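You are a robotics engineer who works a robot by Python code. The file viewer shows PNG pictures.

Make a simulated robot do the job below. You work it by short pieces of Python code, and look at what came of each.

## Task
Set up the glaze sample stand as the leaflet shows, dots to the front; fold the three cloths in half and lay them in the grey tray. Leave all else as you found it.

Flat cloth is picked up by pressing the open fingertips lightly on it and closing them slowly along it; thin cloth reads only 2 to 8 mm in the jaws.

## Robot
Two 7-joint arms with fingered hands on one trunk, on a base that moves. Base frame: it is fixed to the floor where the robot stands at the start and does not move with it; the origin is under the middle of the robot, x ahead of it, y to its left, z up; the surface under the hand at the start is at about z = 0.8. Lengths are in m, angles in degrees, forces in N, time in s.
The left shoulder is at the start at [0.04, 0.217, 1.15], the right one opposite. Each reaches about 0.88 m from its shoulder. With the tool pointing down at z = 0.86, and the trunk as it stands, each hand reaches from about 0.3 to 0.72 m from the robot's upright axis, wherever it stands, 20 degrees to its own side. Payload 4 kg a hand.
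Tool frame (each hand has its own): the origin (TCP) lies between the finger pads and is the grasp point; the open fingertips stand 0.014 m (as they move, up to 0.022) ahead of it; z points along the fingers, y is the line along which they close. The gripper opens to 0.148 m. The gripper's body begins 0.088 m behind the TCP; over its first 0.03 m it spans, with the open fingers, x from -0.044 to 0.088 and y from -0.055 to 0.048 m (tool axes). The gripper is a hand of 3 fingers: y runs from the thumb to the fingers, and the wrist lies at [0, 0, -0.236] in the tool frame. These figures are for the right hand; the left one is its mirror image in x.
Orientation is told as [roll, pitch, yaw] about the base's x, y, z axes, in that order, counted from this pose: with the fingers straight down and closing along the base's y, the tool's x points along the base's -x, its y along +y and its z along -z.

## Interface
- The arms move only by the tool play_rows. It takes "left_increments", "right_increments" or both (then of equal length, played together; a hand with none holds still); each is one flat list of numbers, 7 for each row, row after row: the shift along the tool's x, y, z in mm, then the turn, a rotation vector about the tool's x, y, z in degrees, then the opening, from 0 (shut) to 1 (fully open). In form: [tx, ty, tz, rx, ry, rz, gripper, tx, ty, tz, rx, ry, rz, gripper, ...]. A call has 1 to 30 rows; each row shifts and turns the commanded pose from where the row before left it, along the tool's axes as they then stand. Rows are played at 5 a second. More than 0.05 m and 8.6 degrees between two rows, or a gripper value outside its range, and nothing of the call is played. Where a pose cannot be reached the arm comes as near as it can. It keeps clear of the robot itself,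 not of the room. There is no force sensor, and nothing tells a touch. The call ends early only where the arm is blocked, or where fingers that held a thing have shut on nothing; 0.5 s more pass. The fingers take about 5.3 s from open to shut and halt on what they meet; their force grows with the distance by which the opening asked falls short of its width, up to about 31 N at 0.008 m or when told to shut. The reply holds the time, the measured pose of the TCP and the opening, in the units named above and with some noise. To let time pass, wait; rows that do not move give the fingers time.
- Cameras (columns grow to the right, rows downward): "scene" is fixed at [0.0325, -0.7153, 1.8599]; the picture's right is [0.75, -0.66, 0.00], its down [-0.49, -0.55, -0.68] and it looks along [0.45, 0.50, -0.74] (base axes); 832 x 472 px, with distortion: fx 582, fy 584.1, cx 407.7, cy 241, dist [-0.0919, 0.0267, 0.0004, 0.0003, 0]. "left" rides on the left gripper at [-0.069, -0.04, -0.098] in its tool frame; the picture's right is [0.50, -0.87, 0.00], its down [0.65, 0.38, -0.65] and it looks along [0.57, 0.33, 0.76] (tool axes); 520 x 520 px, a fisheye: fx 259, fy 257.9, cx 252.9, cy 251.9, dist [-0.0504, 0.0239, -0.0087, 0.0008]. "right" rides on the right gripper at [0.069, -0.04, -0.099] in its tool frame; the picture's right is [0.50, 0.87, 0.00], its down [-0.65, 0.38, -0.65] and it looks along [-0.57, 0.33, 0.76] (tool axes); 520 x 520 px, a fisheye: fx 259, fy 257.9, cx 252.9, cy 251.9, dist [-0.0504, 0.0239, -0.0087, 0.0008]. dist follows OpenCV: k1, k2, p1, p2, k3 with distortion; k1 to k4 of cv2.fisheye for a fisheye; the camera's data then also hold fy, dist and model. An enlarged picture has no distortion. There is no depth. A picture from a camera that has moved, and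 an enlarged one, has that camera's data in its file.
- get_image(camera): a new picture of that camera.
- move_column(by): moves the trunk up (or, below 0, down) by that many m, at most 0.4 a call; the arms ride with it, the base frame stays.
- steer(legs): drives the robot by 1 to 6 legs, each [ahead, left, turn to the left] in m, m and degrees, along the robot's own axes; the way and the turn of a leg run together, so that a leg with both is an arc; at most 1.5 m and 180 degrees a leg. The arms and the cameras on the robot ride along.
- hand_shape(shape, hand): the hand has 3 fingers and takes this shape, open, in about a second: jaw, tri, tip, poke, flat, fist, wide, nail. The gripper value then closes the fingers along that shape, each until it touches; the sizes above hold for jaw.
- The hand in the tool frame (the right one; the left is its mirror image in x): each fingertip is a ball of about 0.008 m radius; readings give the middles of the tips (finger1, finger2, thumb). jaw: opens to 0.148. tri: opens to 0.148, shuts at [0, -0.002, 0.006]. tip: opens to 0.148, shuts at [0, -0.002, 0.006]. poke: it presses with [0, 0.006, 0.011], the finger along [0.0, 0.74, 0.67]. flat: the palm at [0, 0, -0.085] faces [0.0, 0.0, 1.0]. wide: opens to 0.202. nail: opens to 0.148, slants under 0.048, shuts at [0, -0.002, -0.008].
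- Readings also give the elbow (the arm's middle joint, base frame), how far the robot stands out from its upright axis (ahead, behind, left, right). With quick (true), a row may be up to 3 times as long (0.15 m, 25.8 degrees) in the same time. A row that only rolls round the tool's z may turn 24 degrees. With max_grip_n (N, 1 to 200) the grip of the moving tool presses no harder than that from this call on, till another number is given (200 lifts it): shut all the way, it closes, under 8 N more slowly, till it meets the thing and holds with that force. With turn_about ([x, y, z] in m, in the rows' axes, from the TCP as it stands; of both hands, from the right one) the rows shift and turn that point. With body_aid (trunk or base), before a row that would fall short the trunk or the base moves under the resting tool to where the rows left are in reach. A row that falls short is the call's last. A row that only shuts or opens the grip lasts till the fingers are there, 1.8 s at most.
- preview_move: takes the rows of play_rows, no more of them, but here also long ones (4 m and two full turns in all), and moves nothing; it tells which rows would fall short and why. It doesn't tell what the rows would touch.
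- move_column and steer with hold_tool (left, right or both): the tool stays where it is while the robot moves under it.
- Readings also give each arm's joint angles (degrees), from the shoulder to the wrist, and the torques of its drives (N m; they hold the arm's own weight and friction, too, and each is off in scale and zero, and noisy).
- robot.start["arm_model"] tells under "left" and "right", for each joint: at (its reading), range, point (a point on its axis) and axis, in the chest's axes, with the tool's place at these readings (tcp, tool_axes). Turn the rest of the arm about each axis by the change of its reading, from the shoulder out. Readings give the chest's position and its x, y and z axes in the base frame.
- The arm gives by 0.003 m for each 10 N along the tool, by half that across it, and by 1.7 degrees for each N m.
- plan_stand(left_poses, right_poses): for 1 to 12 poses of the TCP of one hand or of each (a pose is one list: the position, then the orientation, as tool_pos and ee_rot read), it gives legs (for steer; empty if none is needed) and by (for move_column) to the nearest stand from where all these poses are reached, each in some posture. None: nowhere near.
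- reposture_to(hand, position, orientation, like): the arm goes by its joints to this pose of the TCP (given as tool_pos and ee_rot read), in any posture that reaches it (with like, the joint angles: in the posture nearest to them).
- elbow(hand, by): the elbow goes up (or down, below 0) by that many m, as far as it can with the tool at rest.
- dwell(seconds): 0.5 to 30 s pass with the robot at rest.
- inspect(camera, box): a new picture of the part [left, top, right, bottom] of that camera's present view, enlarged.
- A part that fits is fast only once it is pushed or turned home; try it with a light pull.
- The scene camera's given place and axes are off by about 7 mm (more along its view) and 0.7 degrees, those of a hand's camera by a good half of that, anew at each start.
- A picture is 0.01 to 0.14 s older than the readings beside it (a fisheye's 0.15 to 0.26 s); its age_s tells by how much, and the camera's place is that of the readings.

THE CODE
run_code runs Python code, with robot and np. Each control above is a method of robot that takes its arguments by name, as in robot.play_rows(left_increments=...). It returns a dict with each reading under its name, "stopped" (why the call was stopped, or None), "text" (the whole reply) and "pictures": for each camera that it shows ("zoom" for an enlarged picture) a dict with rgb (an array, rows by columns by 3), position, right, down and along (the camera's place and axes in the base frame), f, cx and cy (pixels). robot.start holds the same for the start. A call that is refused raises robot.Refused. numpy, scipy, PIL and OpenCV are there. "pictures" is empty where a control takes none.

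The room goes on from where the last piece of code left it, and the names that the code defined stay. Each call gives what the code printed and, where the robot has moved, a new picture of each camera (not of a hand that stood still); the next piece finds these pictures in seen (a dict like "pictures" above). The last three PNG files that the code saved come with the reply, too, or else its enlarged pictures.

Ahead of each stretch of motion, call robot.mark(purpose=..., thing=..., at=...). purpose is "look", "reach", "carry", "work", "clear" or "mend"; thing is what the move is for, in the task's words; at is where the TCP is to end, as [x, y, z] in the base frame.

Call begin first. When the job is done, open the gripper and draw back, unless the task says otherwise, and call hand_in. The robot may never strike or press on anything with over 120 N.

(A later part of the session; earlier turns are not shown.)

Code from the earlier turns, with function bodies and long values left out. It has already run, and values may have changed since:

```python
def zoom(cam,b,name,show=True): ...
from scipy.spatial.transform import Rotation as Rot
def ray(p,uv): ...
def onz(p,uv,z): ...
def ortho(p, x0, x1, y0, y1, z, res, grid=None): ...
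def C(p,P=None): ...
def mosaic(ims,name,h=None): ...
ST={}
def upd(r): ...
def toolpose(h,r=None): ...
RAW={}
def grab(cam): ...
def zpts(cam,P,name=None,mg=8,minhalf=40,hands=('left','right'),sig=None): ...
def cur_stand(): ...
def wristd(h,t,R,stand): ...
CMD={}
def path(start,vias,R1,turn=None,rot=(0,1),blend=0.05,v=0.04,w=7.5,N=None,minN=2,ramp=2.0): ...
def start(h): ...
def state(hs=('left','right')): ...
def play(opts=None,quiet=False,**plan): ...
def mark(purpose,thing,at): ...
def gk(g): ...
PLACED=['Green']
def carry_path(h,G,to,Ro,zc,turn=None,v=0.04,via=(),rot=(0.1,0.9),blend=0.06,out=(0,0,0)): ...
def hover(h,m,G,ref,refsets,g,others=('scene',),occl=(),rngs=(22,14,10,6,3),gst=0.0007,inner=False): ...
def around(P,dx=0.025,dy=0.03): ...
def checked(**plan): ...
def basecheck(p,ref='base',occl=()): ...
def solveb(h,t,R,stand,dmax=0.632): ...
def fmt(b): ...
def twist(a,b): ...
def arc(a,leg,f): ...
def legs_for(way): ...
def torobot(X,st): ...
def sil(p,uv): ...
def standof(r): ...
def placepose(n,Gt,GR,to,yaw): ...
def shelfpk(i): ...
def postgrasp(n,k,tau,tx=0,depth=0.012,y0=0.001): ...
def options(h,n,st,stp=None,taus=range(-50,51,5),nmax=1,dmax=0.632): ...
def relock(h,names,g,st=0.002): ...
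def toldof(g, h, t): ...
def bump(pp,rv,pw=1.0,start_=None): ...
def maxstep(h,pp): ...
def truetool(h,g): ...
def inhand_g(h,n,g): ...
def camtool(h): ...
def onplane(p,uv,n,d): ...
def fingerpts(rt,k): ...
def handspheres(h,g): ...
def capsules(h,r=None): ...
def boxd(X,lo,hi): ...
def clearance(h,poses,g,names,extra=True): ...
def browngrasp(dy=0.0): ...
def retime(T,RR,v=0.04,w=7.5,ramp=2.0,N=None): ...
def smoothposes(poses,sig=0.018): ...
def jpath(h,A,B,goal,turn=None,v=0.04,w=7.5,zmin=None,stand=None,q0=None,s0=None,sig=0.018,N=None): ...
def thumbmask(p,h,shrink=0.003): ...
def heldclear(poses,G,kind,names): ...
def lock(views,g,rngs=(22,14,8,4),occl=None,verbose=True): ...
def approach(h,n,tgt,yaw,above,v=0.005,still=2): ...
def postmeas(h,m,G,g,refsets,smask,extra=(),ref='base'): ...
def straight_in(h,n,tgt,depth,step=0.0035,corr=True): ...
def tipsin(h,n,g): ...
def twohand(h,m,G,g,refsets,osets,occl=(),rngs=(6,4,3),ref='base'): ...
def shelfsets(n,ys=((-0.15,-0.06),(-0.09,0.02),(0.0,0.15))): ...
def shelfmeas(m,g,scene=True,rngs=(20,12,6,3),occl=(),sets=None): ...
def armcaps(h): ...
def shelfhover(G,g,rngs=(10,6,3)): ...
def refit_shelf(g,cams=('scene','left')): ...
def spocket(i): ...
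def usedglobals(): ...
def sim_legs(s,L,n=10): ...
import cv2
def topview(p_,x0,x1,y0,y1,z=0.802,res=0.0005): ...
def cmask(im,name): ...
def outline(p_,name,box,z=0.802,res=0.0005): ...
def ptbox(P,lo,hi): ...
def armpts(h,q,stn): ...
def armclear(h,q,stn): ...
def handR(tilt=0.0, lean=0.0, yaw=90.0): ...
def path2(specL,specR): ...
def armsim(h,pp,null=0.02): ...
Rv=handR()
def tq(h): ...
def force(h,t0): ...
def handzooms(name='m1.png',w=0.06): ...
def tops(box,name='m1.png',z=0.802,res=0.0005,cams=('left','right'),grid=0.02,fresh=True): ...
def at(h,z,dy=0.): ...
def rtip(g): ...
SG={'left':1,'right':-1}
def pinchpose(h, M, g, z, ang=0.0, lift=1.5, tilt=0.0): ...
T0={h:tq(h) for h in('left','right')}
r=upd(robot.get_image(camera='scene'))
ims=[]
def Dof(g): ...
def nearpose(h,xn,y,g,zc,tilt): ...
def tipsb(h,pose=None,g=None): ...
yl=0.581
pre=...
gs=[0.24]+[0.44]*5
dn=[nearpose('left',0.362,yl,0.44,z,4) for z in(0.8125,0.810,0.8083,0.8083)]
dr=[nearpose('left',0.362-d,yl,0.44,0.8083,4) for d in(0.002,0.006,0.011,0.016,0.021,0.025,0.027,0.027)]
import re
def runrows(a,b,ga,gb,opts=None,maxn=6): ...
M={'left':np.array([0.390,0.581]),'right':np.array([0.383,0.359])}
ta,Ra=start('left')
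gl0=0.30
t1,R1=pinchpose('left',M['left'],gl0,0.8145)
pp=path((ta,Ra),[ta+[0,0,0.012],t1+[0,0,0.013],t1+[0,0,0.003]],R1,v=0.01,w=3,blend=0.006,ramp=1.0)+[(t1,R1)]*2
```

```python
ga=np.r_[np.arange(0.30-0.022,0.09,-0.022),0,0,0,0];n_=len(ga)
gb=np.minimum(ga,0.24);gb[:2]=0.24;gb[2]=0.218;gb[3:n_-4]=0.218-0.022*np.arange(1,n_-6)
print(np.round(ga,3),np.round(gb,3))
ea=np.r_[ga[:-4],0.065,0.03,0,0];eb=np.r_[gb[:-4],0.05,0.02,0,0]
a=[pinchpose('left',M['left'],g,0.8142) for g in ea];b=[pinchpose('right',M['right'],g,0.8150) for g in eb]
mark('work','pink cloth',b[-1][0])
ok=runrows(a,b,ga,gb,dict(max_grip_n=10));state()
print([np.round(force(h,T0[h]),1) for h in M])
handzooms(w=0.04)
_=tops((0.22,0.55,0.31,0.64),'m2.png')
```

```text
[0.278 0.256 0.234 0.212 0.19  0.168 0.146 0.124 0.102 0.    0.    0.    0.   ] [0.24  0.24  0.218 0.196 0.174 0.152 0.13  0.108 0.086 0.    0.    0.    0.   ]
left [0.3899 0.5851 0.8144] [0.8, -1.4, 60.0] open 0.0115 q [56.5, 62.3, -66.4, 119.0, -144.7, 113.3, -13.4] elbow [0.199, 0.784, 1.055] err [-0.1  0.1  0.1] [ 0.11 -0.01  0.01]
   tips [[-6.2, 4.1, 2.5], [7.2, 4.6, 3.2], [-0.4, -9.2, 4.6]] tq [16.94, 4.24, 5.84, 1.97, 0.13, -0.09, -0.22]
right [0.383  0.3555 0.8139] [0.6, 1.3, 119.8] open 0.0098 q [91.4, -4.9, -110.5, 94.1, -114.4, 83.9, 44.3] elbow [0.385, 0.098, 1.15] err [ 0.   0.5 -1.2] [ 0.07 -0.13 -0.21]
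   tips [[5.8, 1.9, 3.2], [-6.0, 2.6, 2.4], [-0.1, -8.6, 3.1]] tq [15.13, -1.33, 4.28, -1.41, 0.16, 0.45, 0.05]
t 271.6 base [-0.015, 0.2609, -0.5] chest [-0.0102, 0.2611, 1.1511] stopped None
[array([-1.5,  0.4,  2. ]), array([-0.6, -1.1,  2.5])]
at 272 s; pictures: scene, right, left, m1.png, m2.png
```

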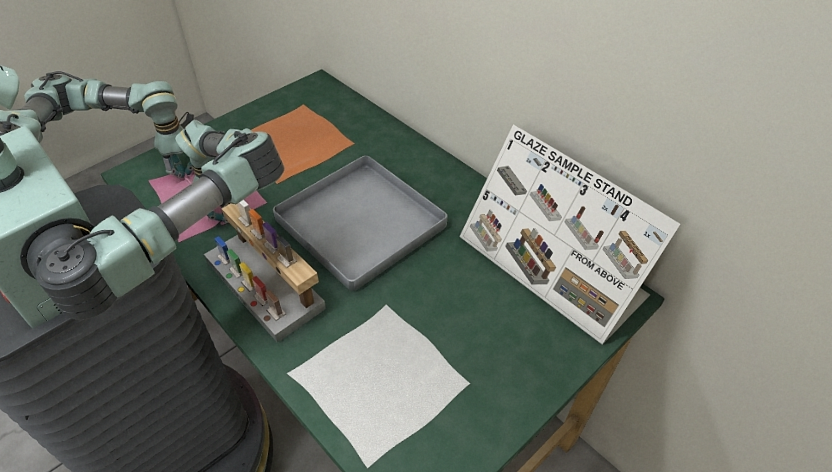

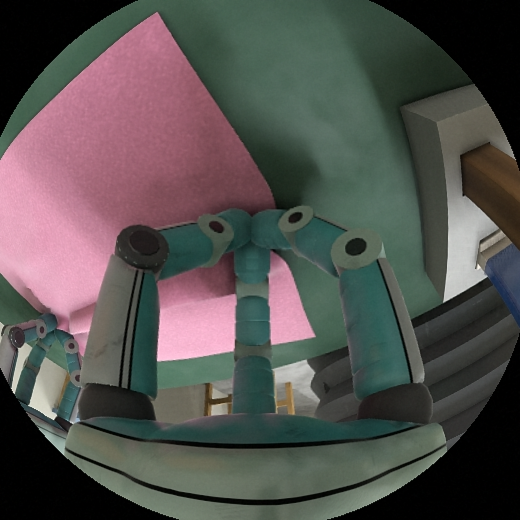

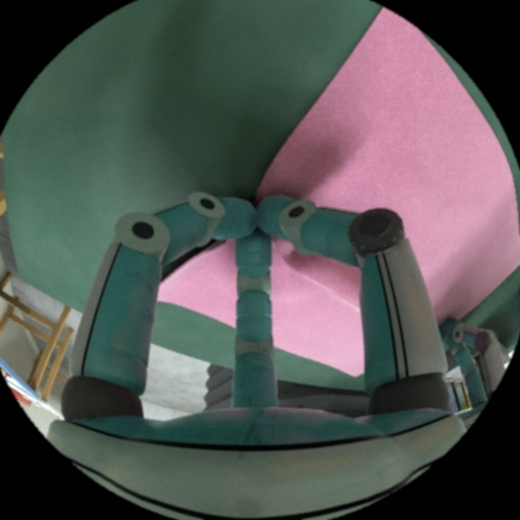

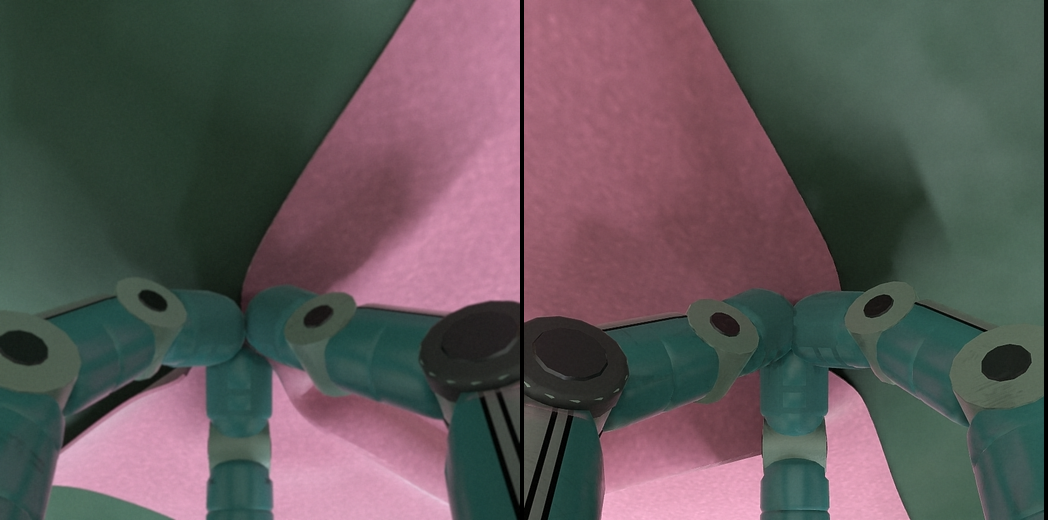

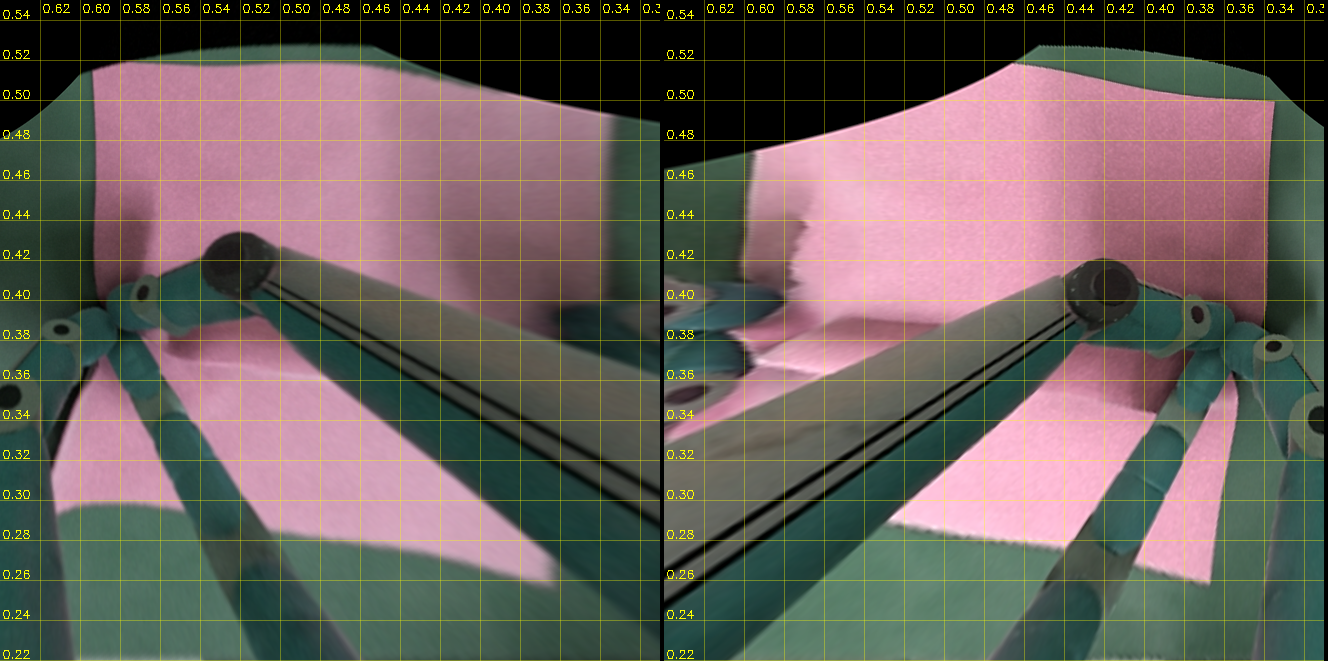

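```python
zs=[0.817,0.821,0.827,0.835,0.843,0.847,0.847,0.847]
a=[pinchpose('left',M['left']-[0,0.003*min(1,k/4)],0,z) for k,z in enumerate(zs)];b=[pinchpose('right',M['right']+[0,0.003*min(1,k/4)],0,z) for k,z in enumerate(zs)]
mark('work','pink cloth',b[-1][0])
play(left=(a,0),right=(b,0))
handzooms(w=0.05)
```

```text
STOPPED time: 273.2
left_tool_pos: [0.3898, 0.5819, 0.8438]
left_ee_rot: [0.8, -1.4, 60.0]
left_opening: 0.0109
left_shape: jaw
left_fingertips: [[-0.0074, 0.0035, 0.0038], [0.0072, 0.0046, 0.0032], [-0.0004, -0.0092, 0.0046]]
left_joint angles: [60.6, 62.6, -66.2, 120.8, -143.4, 117.7, -14.2]
left_joint torques: [18.5, 3.77, 5.74, 2.06, -0.03, -0.05, -0.13]
left_elbow: [0.204, 0.785, 1.068]
right_tool_pos: [0.3829, 0.3588, 0.8425]
right_ee_rot: [0.6, 1.3, 119.8]
right_opening: 0.0
right_shape: jaw
right_fingertips: [[0.0059, 0.0034, 0.0075], [-0.0061, 0.0027, 0.0068], [-0.0006, -0.0079, 0.0067]]
right_joint angles: [94.4, -4.9, -108.4, 95.0, -112.2, 85.8, 43.4]
right_joint torques: [16.06, -0.43, 4.88, -0.73, 0.26, 0.56, 0.1]
right_elbow: [0.385, 0.098, 1.17]
left joints allow a turn about the tool's z of: [170.0, -200.0]
right joints allow a turn about the tool's z of: [160.0, -210.0]
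trunk travel left (down, up): [-0.322, 0.183]
robot x, y, heading: [-0.015, 0.2608, -0.5]
stands out: [0.5, 0.28, 0.6, 0.28]
chest position: [-0.0099, 0.2611, 1.1511]
chest axes: [[0.9999, -0.0091, -0.0042], [0.0091, 1.0, -0.0021], [0.0042, 0.0021, 1.0]]
stopped in row 6 (right hand): the held thing left the tool; the commanded pose is now the measured one
left [0.3898 0.5819 0.8438] [0.8, -1.4, 60.0] open 0.0109 q [60.6, 62.6, -66.2, 120.8, -143.4, 117.7, -14.2] elbow [0.204, 0.785, 1.068]
   tips [[-7.4, 3.5, 3.8], [7.2, 4.6, 3.2], [-0.4, -9.2, 4.6]] tq [18.5, 3.77, 5.74, 2.06, -0.03, -0.05, -0.13]
right [0.3829 0.3588 0.8425] [0.6, 1.3, 119.8] open 0.0 q [94.4, -4.9, -108.4, 95.0, -112.2, 85.8, 43.4] elbow [0.385, 0.098, 1.17]
   tips [[5.9, 3.4, 7.5], [-6.1, 2.7, 6.8], [-0.6, -7.9, 6.7]] tq [16.06, -0.43, 4.88, -0.73, 0.26, 0.56, 0.1]
t 273.2 base [-0.015, 0.2608, -0.5] chest [-0.0099, 0.2611, 1.1511] stopped stopped in row 6 (right hand): the held thing left the tool; the commanded pose is now the measured one
at 273 s; pictures: scene, right, left, m1.png
```

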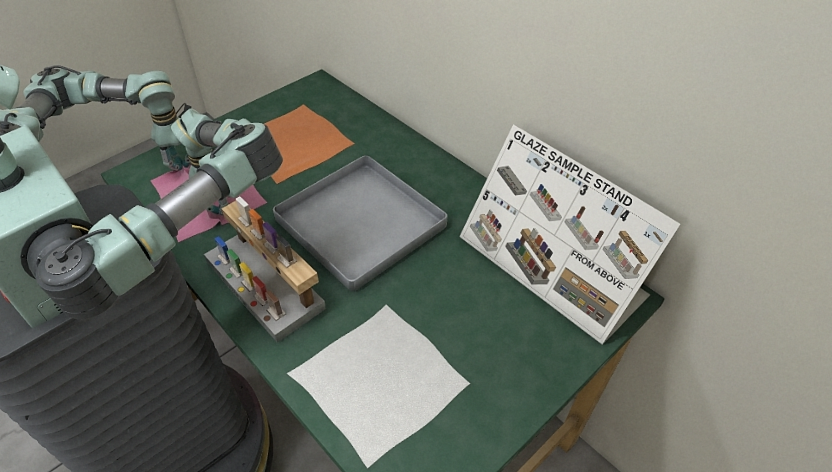

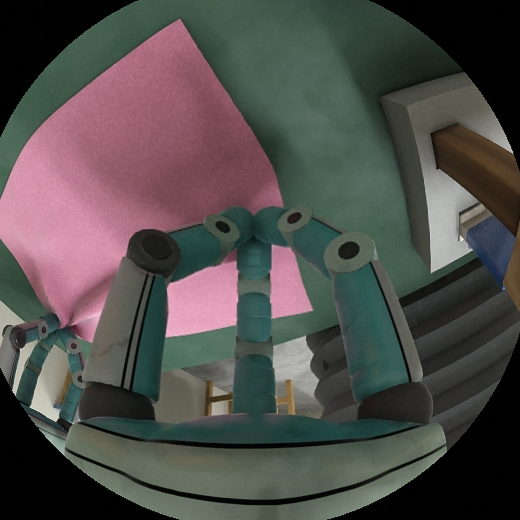

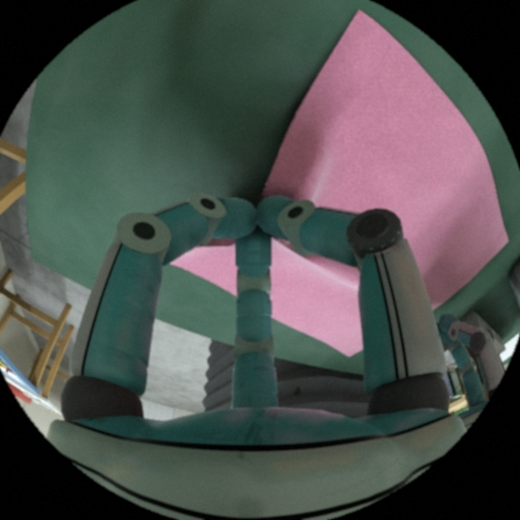

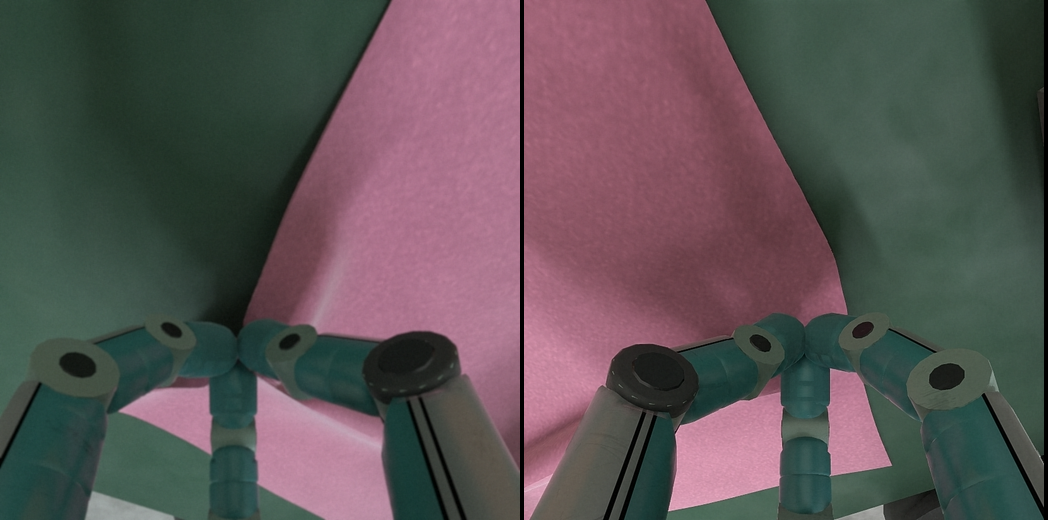

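```python
CMD['left']=a[5];CMD['right']=toolpose('right')
_=tops((0.22,0.55,0.31,0.64),'m2.png')
ims=[]
for h,o in(('left','right'),('right','left')):
    t,R=toolpose(o);pz=zpts(h,np.array([t+[dx,dy,dz] for dx in(-.06,.06) for dy in(-.02,.02) for dz in(-0.045,0.0)]));ims.append(cv2.resize(pz['rgb'],None,fx=1.4,fy=1.4,interpolation=cv2.INTER_CUBIC))
mosaic(ims,'m1.png')
_=zoom('scene',[135,150,275,255],'m3')
```

```text
m3 4.43 times; it has an f, cx and cy of its own (474, 832, 3)
at 273 s; pictures: m2.png, m1.png, m3.png
```

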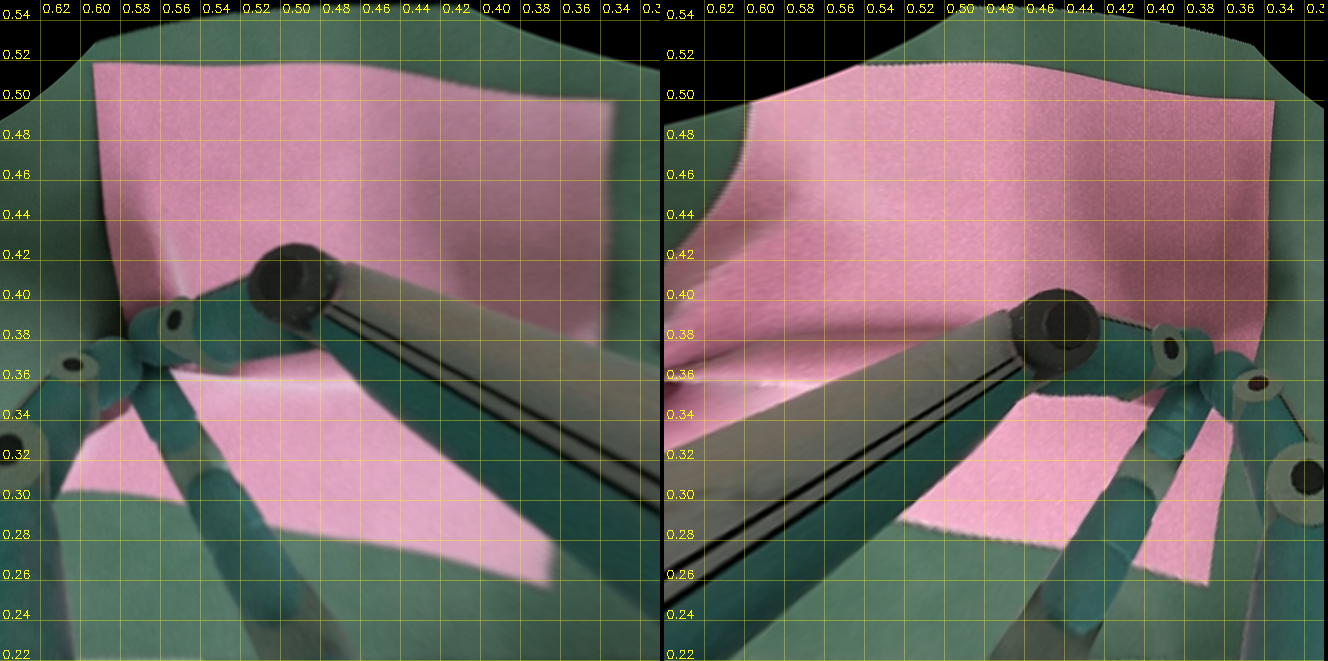

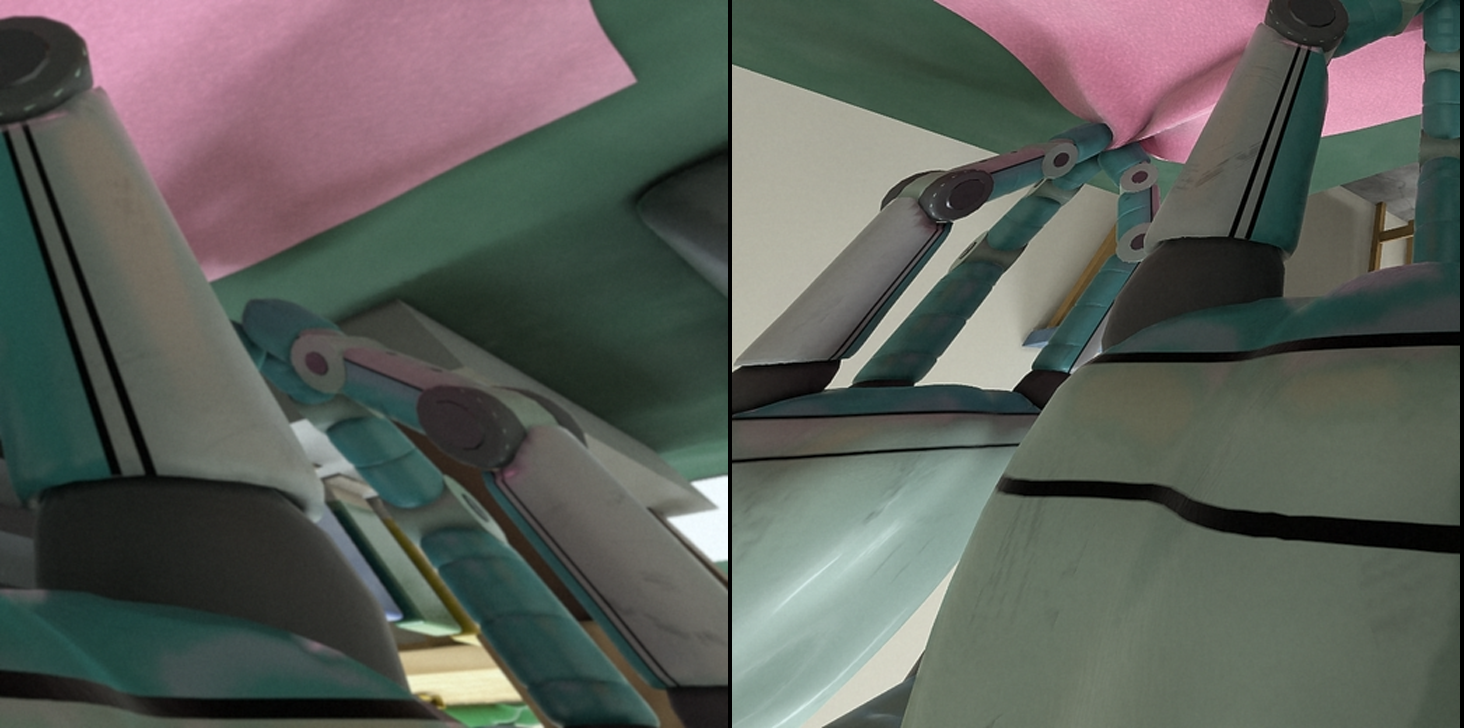

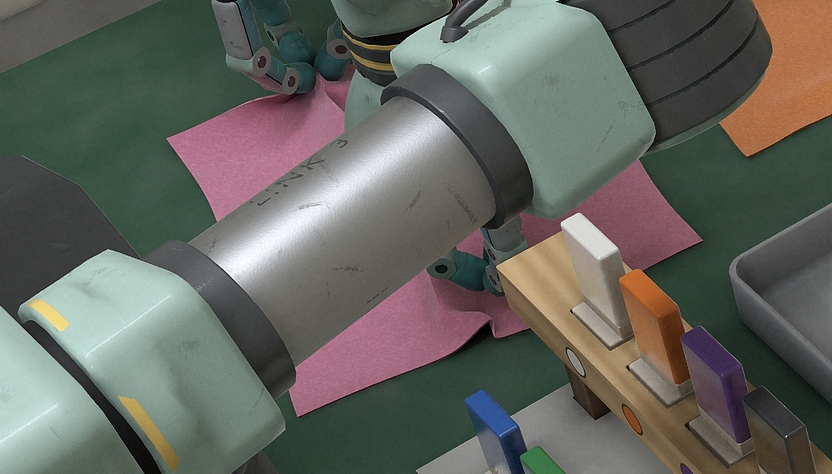

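```python
z3=_;z3['cam']='scene';c3=C(z3)
for nm,uv in(('apex',(487,321)),('far base',(497,339)),('near base',(445,355)),('near corner',(298,416)),('far corner',(702,241))):
    o=c3['position'];d=np.ravel(ray(c3,uv));P=np.ravel(onz(c3,uv,0.802))
    print(nm,np.round(P,4),'on y=.340:',np.round(o+d*(0.340-o[1])/d[1],4))
```

```text
apex [0.3726 0.3624 0.802 ] on y=.340: [0.3656 0.34   0.8238]
far base [0.3695 0.346  0.802 ] on y=.340: [0.3676 0.34   0.808 ]
near base [0.3415 0.3548 0.802 ] on y=.340: [0.3373 0.34   0.8166]
near corner [0.2586 0.3683 0.802 ] on y=.340: [0.2528 0.34   0.8295]
far corner [0.4989 0.3349 0.802 ] on y=.340: [0.5012 0.34   0.7969]
at 273 s; pictures: none, as the robot has not moved
```

```python
g0=0.33;Mr=np.array([0.378,0.365]);ang=-10
t1,R1=pinchpose('right',Mr,g0,0.8148,ang,tilt=-1.0)
ta,Ra=start('right')
pp=path((ta,Ra),[t1+[0,0,0.022],t1+[0,0,0.014]],R1,v=0.006,w=2,blend=0.006,ramp=1.0,N=8)+[(t1+[0,0,z],R1) for z in(0.009,0.004,0.001,0,0)]
print(clearance('right',pp,g0,PLACED+['base']),armsim('right',pp,0.0))
mark('mend','pink cloth',t1)
play(right=(pp,g0))
print(np.round(force('right',T0['right']),1),np.round(tipsb('right'),4).tolist())
grab('right');t,R=toolpose('right');pz=zpts('right',np.array([t+[dx,dy,-0.01] for dx in(-.04,.04) for dy in(-.04,.04)]))
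mosaic([cv2.resize(pz['rgb'],None,fx=1.4,fy=1.4,interpolation=cv2.INTER_CUBIC),ortho(C(RAW['right']),0.22,0.55,0.31,0.64,0.802,0.0005,0.02)],'m1.png')
```

```text
{'Shelf': 25, 'base': 28, 'PostB': 30} (np.float64(0.056), array([0.386, 0.091, 1.144]))
right [0.3752 0.3488 0.8164] [1.6, 0.6, 110.2] open 0.0486 q [90.7, -3.3, -109.2, 96.0, -114.8, 85.1, 53.7] elbow [0.387, 0.088, 1.1471] err [ 0.  -0.2  1.2] [0.19 0.05 0.2 ]
   tips [[28.0, 15.5, 5.5], [-28.0, 16.7, 6.1], [-0.3, -32.1, 5.5]] tq [14.98, -1.16, 3.72, -0.25, 0.18, 0.34, 0.14]
t 276.1 base [-0.015, 0.2608, -0.5] chest [-0.0101, 0.261, 1.1511] stopped None
[1.  0.5 1.9] [[0.3702, 0.3171, 0.8116], [0.3497, 0.3692, 0.8105], [0.4051, 0.36, 0.81]]
at 276 s; pictures: scene, right, m1.png
```

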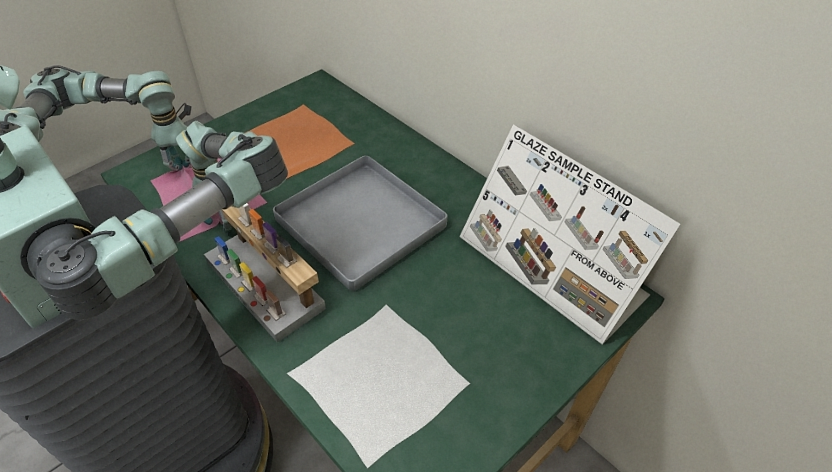

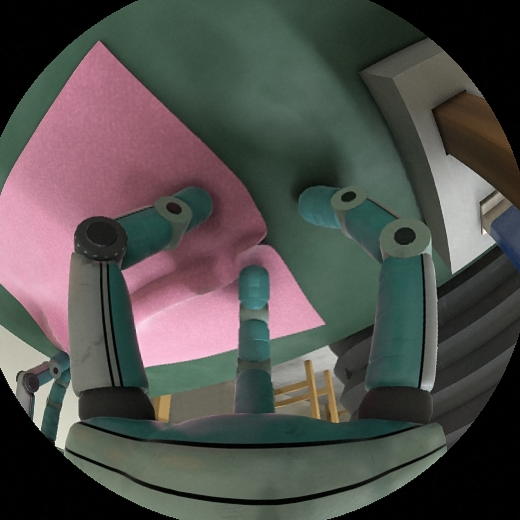

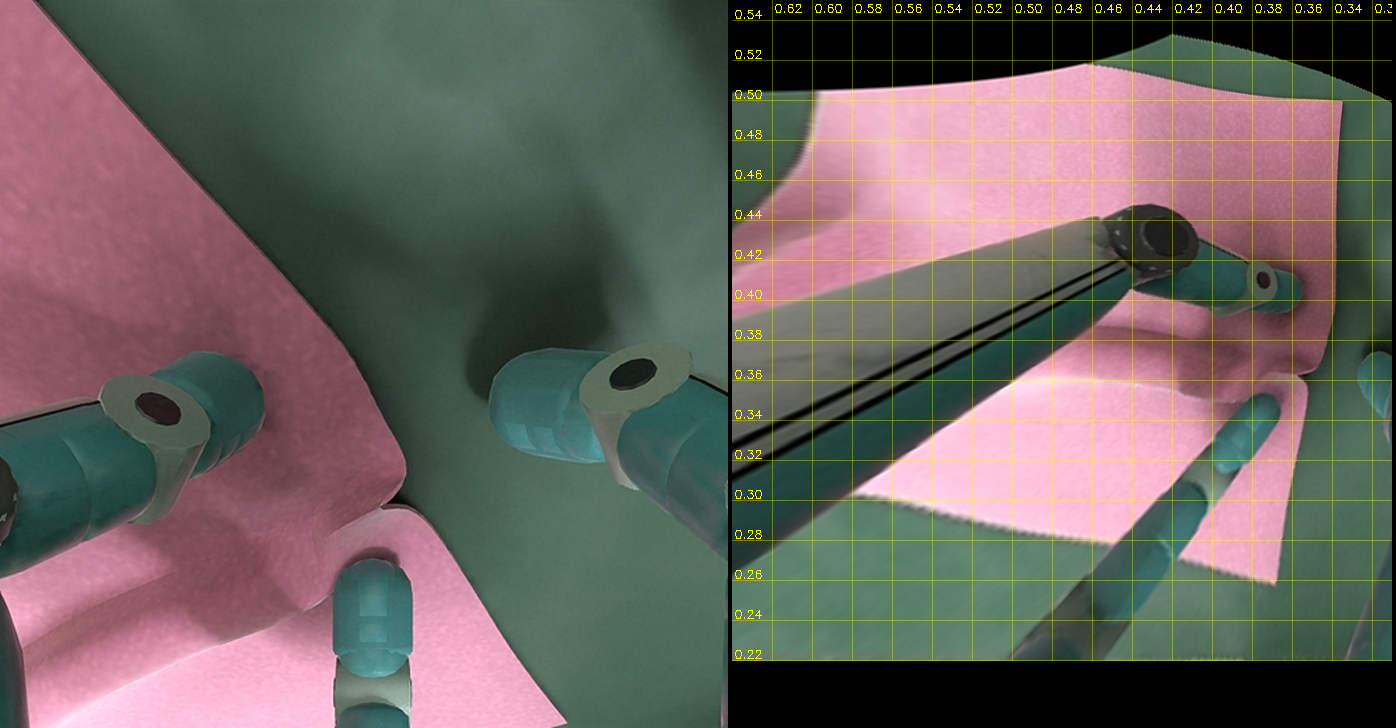

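```python
def runone(h,pp,gs,opts=None,maxn=5):
    i=0
    for _ in range(maxn):
        play(opts,quiet=True,**{h:(pp[i:],gs[i:])});s=ST.get('stopped')
        if not s: return True
        k=int(re.search(r'row (\d+)',s).group(1));print('>>',s,ST[h+'_opening'])
        if 'held thing' not in s: return False
        CMD[h]=pp[min(i+k-1,len(pp)-1)] if h=='left' else toolpose(h);i+=k
        if i>=len(pp): return False
    return False
gb=np.r_[g0,np.arange(g0-0.022,0.08,-0.022),0,0,0,0];eb=np.r_[gb[:-4],0.05,0.02,0,0];fr=1-eb/g0
b=[pinchpose('right',Mr+np.array([-0.010,0.0018])*f_,g,0.8143-0.002*f_,ang,tilt=-1.0) for g,f_ in zip(eb,fr)]
mark('work','pink cloth',b[-1][0])
ok=runone('right',b,gb,dict(max_grip_n=10));state()
print(np.round(force('right',T0['right']),1),np.round(tipsb('right'),4).tolist())
grab('right');t,R=toolpose('right');pz=zpts('right',np.array([t+[dx,dy,-0.01] for dx in(-.04,.04) for dy in(-.04,.04)]))
mosaic([cv2.resize(pz['rgb'],None,fx=1.4,fy=1.4,interpolation=cv2.INTER_CUBIC),ortho(C(RAW['right']),0.22,0.55,0.31,0.64,0.802,0.0005,0.02)],'m1.png')
_=zoom('scene',[175,190,255,250],'m3')
```

```text
left [0.39   0.5817 0.8437] [0.8, -1.4, 60.0] open 0.0109 q [60.6, 62.6, -66.2, 120.7, -143.4, 117.6, -14.3] elbow [0.204, 0.785, 1.068] err [ 0.  -0.3 -3.4] [ 0.11 -0.01  0.01]
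   tips [[-7.4, 3.5, 3.8], [7.2, 4.6, 3.2], [-0.4, -9.2, 4.6]] tq [17.69, 4.28, 6.33, 2.11, 0.03, -0.03, -0.12]
right [0.3683 0.361  0.8146] [1.6, 0.6, 110.1] open 0.0143 q [90.3, -5.2, -109.0, 95.0, -115.0, 85.3, 54.7] elbow [0.385, 0.1, 1.144] err [ 1.  -1.9  2.2] [0.19 0.05 0.1 ]
   tips [[6.9, 4.6, 2.3], [-6.1, 4.1, 2.0], [0.0, -10.6, 3.6]] tq [13.75, -2.71, 3.91, 0.21, 0.49, 0.15, 0.01]
t 279.3 base [-0.0149, 0.2608, -0.5] chest [-0.0099, 0.2607, 1.1511] stopped None
[ 2.8 -1.8  4. ] [[0.3663, 0.3529, 0.8125], [0.3623, 0.3653, 0.8127], [0.3782, 0.3646, 0.8107]]
m3 7.81 times; it has an f, cx and cy of its own (474, 832, 3)
at 279 s; pictures: scene, right, m1.png, m3.png
```

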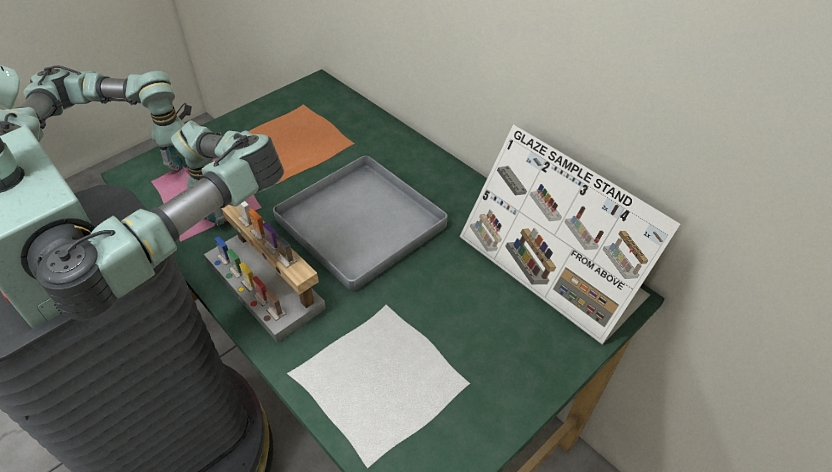

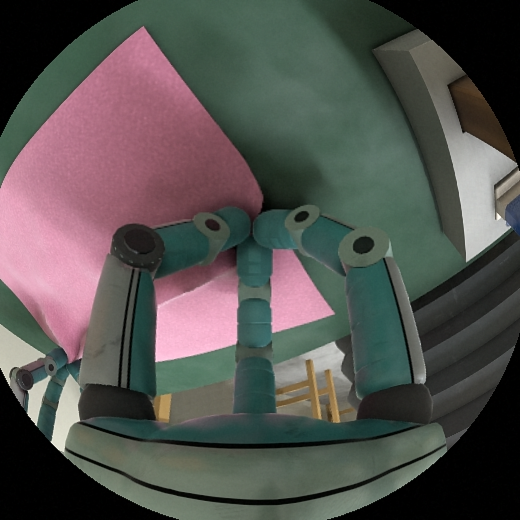

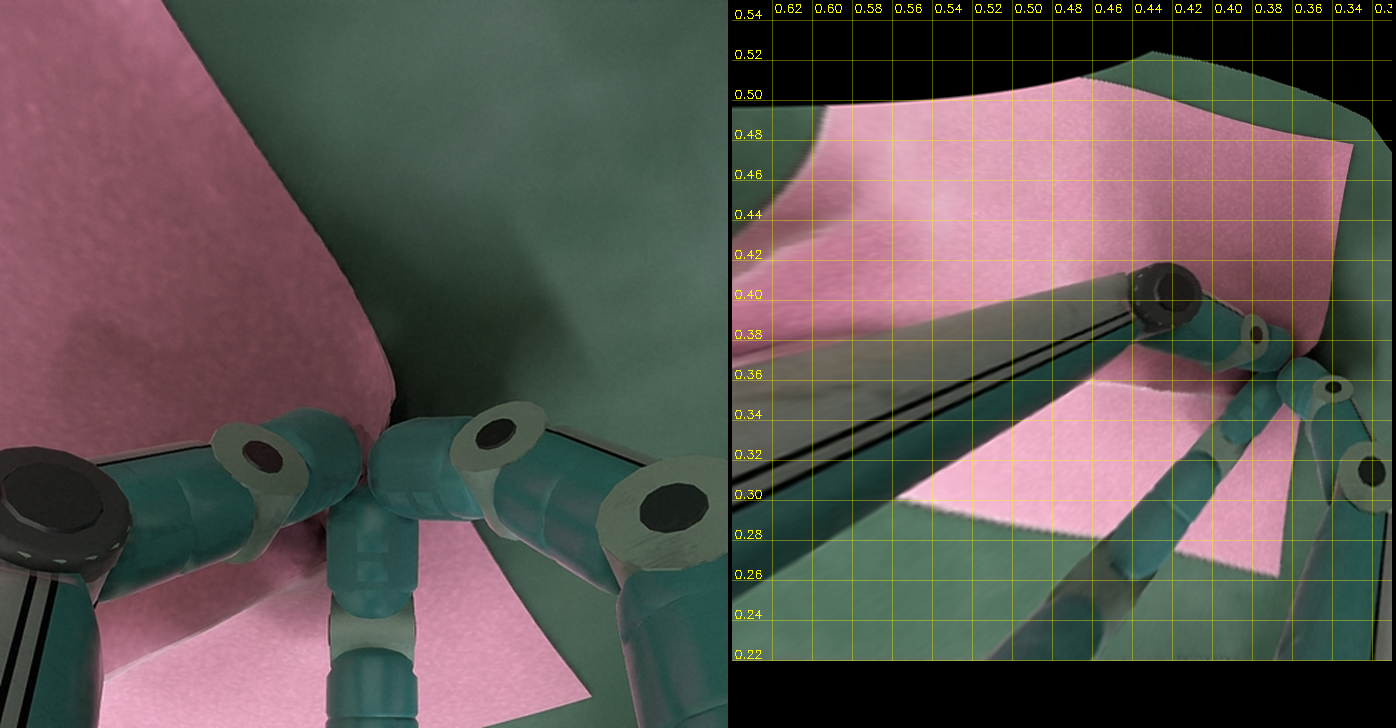

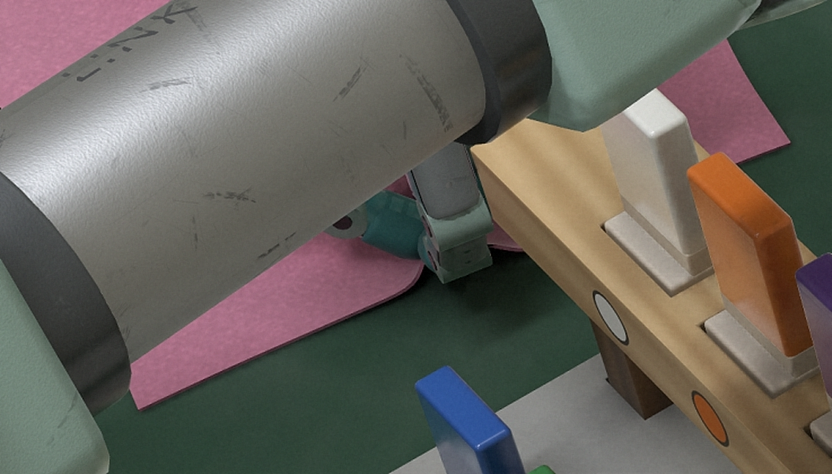

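```python
CMD['left']=toolpose('left')
tl,Rl=start('left');tr_,Rr=start('right')
sep=np.linalg.norm((tl-tr_)[:2]);print(sep)
yc=0.468;hs=0.108;zu=0.975;xu=0.42
dz=[0.004,0.009,0.016,0.026,0.04,0.06,0.085,0.11,0.135,0.152,0.1626]
fr=np.array(dz)/dz[-1]
TL_=np.array([xu,yc+hs,zu]);TR_=np.array([xu,yc-hs,zu])
a=[];b=[]
for f_ in fr:
    zr=tr_[2]+(zu-tr_[2])*f_;fl=np.clip((zr-tl[2]+0.004)/(zu-tl[2]+0.004),0,1)
    a.append((np.r_[tl[:2]+(TL_-tl)[:2]*f_,tl[2]+(zu-tl[2])*fl],Rl));b.append((np.r_[tr_[:2]+(TR_-tr_)[:2]*f_,zr],Rr))
a+=[a[-1]]*2;b+=[b[-1]]*2
print(clearance('right',b,0.05,PLACED+['base']));checked(left=(a,0),right=(b,0))
mark('work','pink cloth',TR_)
play(left=(a,0),right=(b,0))
_=zoom('scene',[130,100,300,250],'m3')
```

```text
0.2200113900309247
{'Shelf': 36}
sim left: margin 23 selfclear 0.201 err 0.0000 q [ 102.   60.  -95.  114. -121.  115.  -14.]
sim right: margin 17 selfclear 0.086 err 0.0000 q [ 107.   -4. -101.   85. -101.   98.   35.]
preview 13 rows: every row is in reach
left fingertips at the last pose, as now bent (base frame): [[0.421, 0.583, 0.972], [0.413, 0.572, 0.972], [0.428, 0.571, 0.971]]
right fingertips at the last pose, as now bent (base frame): [[0.419, 0.352, 0.974], [0.414, 0.364, 0.974], [0.43, 0.363, 0.971]]
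left [0.42   0.5761 0.9752] [0.8, -1.4, 60.0] open 0.0109 q [83.6, 59.2, -69.2, 115.0, -138.4, 135.6, -24.9] elbow [0.241, 0.772, 1.139] err [0.  0.1 0.2] [0. 0. 0.]
   tips [[-7.4, 3.5, 3.8], [7.2, 4.6, 3.2], [-0.4, -9.2, 4.6]] tq [19.09, 0.49, 6.35, 0.76, 0.05, -0.04, -0.11]
right [0.4199 0.3596 0.9759] [1.6, 0.6, 110.2] open 0.0136 q [107.1, -3.3, -100.5, 86.4, -100.7, 97.4, 36.0] elbow [0.372, 0.089, 1.253] err [-0.1 -0.4  0.9] [0.19 0.05 0.2 ]
   tips [[6.9, 4.6, 2.3], [-6.1, 4.1, 2.0], [0.0, -10.6, 3.6]] tq [15.49, 0.17, 3.74, -2.83, 0.12, 0.49, 0.05]
t 282.3 base [-0.015, 0.2608, -0.5] chest [-0.0096, 0.261, 1.1511] stopped None
m3 3.09 times; it has an f, cx and cy of its own (474, 832, 3)
at 283 s; pictures: scene, right, left, m3.png
```

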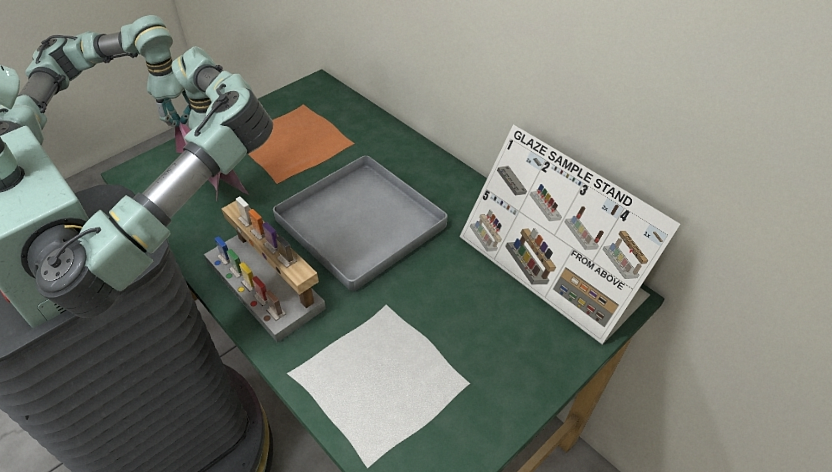

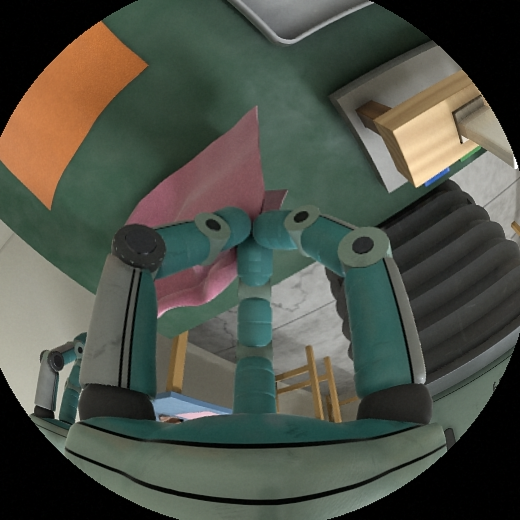

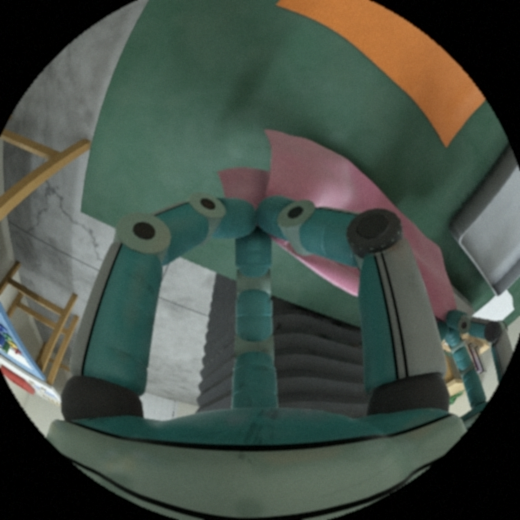

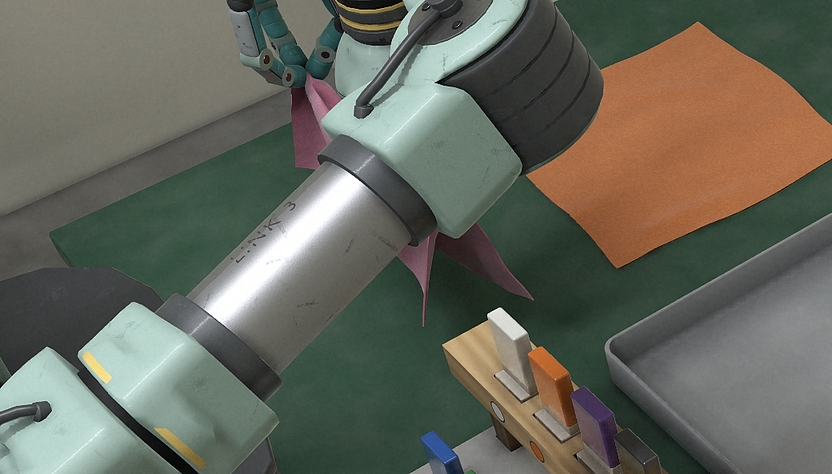

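```python
z3=_;z3['cam']='scene'
pl=grab('left');pr=grab('right')
def T(*obs):
    A=np.zeros((3,3));bb=np.zeros(3);rs=[]
    for p_,uv in obs:
        c=C(p_);d=np.ravel(ray(c,uv));d=d/np.linalg.norm(d);o=np.array(c['position']);Pm=np.eye(3)-np.outer(d,d);A+=Pm;bb+=Pm@o;rs.append((Pm,o))
    X=np.linalg.solve(A,bb);return np.round(X,4),round(max(np.linalg.norm(Pm@(X-o)) for Pm,o in rs)*1000,1)
print('R far',T((z3,(533,299)),(pr,(257,106))))
print('R near',T((z3,(423,327)),(pr,(287,190))))
print('L near',T((z3,(295,166)),(pl,(219,170))))
def onsphere(p_,uv,c,L):
    cc=C(p_);d=np.ravel(ray(cc,uv));d/=np.linalg.norm(d);o=np.array(cc['position']);b_=d@(o-c);return np.round(o+d*(-b_+np.sqrt(b_*b_-((o-c)@(o-c)-L*L))),4)
print('L far',onsphere(pl,(266,129),toolpose('left')[0]-[0,0,0.004],0.125))
ims=[]
for h,bx in(('left',[180,90,480,390]),('right',[60,70,360,370])):
    z_=zoom(h,bx,'tmp',show=False);ims.append(cv2.resize(z_['rgb'],None,fx=1.4,fy=1.4,interpolation=cv2.INTER_CUBIC))
mosaic(ims,'m1.png')
```

```text
R far (array([0.455 , 0.3248, 0.8689]), np.float64(1.6))
R near (array([0.3759, 0.3542, 0.8682]), np.float64(1.2))
L near (array([0.395 , 0.5989, 0.8732]), np.float64(1.5))
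L far [0.4419 0.5793 0.8482]
tmp 0.65 times; it has an f, cx and cy of its own (520, 520, 3)
tmp 1.05 times; it has an f, cx and cy of its own (520, 520, 3)
at 284 s; pictures: m1.png
```

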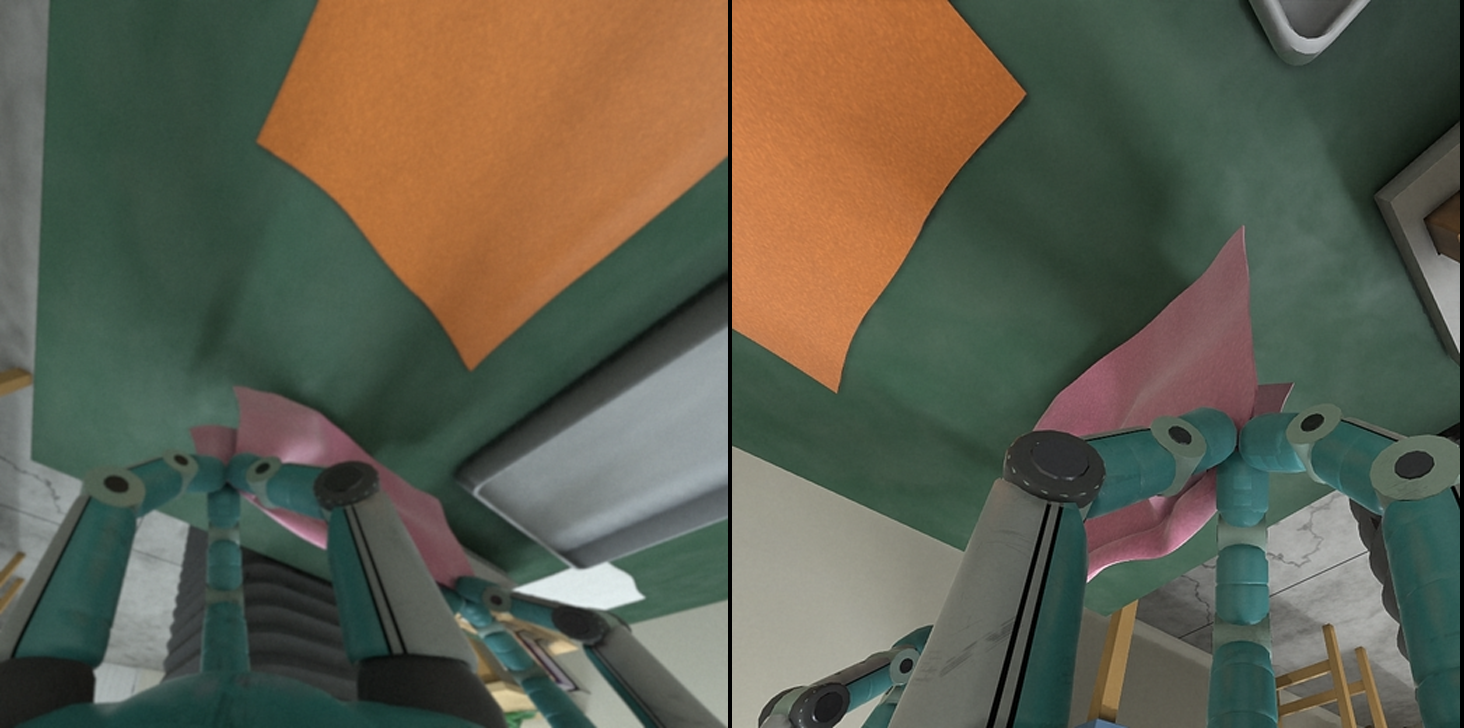

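```python
def Ry(d): return Rot.from_euler('y',d,degrees=True).as_matrix()
def Rx(d): return Rot.from_euler('x',d,degrees=True).as_matrix()
RB={h:start(h)[1].copy() for h in('left','right')}
def pair(cs,tilts,hs,leans=None):
    n=len(cs);hs=np.broadcast_to(hs,n);leans=np.zeros(n) if leans is None else np.broadcast_to(leans,n)
    return tuple([(np.array(c)+[0,SG[h]*s,0],Rx(-SG[h]*ln)@Ry(-tl)@RB[h]) for c,tl,s,ln in zip(cs,tilts,hs,leans)] for h in('left','right'))
def cpath(c0,vias,t0,t1,v=0.035,rot=(0,1),blend=0.07,ramp=2.5,N=None):
    pp=path((np.array(c0,float),Ry(-t0)@Rv),[np.array(x,float) for x in vias],Ry(-t1)@Rv,rot=rot,blend=blend,v=v,ramp=ramp,N=N)
    return [t for t,R in pp],[np.degrees(np.arcsin(R[0,2])) for t,R in pp]
YT=0.119
c0=(start('left')[0]+start('right')[0])/2
cs,ts=cpath(c0,[(0.57,0.43,1.0),(0.70,YT+0.04,0.995),(0.715,YT,0.96)],0,35,rot=(0.05,0.85))
cs+=[cs[-1]]*3;ts+=[ts[-1]]*3
a,b=pair(cs,ts,0.108)
for c,tl,x,y in zip(cs,ts,a,b): print(np.round(c,3),round(tl),round(wristd('left',*x,cur_stand()),3),round(wristd('right',*y,cur_stand()),3))
print(clearance('right',b,0.05,PLACED+['base']),armsim('right',b,0.0),armsim('left',a,0.0));checked(left=(a,0),right=(b,0))
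for z in(0.825,0.835):
  for tl in(20,35):
    x,y=pair([(0.54,YT,z)],[tl],0.104);print(z,tl,[clearance(h,q_,g,PLACED+['base']) for h,q_ in(('left',x),('right',y)) for g in(0.03,0.16)])
```

```text
[0.427 0.466 0.976] 0 0.414 0.522
[0.446 0.461 0.979] 0 0.432 0.535
[0.479 0.453 0.985] 2 0.455 0.551
[0.512 0.445 0.99 ] 5 0.476 0.565
[0.543 0.431 0.995] 8 0.493 0.574
[0.57  0.411 0.998] 11 0.504 0.576
[0.591 0.384 0.999] 15 0.51 0.57
[0.607 0.354 0.999] 18 0.51 0.559
[0.621 0.323 0.998] 22 0.512 0.548
[0.636 0.292 0.997] 26 0.517 0.539
[0.651 0.261 0.997] 29 0.525 0.534
[0.666 0.23  0.996] 32 0.537 0.532
[0.68  0.199 0.995] 34 0.552 0.534
[0.694 0.169 0.988] 35 0.571 0.541
[0.707 0.14  0.976] 35 0.594 0.553
[0.713 0.124 0.964] 35 0.605 0.559
[0.715 0.119 0.96 ] 35 0.609 0.561
[0.715 0.119 0.96 ] 35 0.609 0.561
[0.715 0.119 0.96 ] 35 0.609 0.561
[0.715 0.119 0.96 ] 35 0.609 0.561
{} (np.float64(0.166), array([ 0.346, -0.123,  1.202])) (np.float64(0.159), array([0.388, 0.421, 1.119]))
sim left: margin 19 selfclear 0.108 err 0.0000 q [  97.   -4. -108.   50. -125.   74.   12.]
sim right: margin 19 selfclear 0.098 err 0.0000 q [  98.   32. -106.   71. -122.   66.    8.]
preview 20 rows: every row is in reach
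left fingertips at the last pose, as now bent (base frame): [[0.717, 0.234, 0.958], [0.711, 0.223, 0.953], [0.724, 0.222, 0.961]]
right fingertips at the last pose, as now bent (base frame): [[0.715, 0.002, 0.959], [0.711, 0.015, 0.956], [0.726, 0.014, 0.963]]
0.825 20 [{'tray': -13, 'White': 40}, {'tray': -13, 'White': 40}, {'tray': -13}, {'tray': -13}]
0.825 35 [{'White': -19, 'tray': -13, 'Shelf': 7, 'Orange': 15, 'PostB': 28}, {'White': -19, 'tray': -13, 'Shelf': 7, 'Orange': 15, 'PostB': 28}, {'Black': -14, 'tray': -13, 'Purple': 8, 'Shelf': 11, 'PostA': 33}, {'Black': -14, 'tray': -13, 'Purple': 8, 'Shelf': 11, 'PostA': 33}]
0.835 20 [{'tray': -13}, {'tray': -13}, {'tray': -13}, {'tray': -13}]
0.835 35 [{'tray': -13, 'White': -10, 'Shelf': 12, 'Orange': 20, 'PostB': 30}, {'tray': -13, 'White': -10, 'Shelf': 12, 'Orange': 20, 'PostB': 30}, {'tray': -13, 'Black': -6, 'Purple': 13, 'Shelf': 15, 'PostA': 35}, {'tray': -13, 'Black': -6, 'Purple': 13, 'Shelf': 15, 'PostA': 35}]
at 284 s; pictures: scene
```

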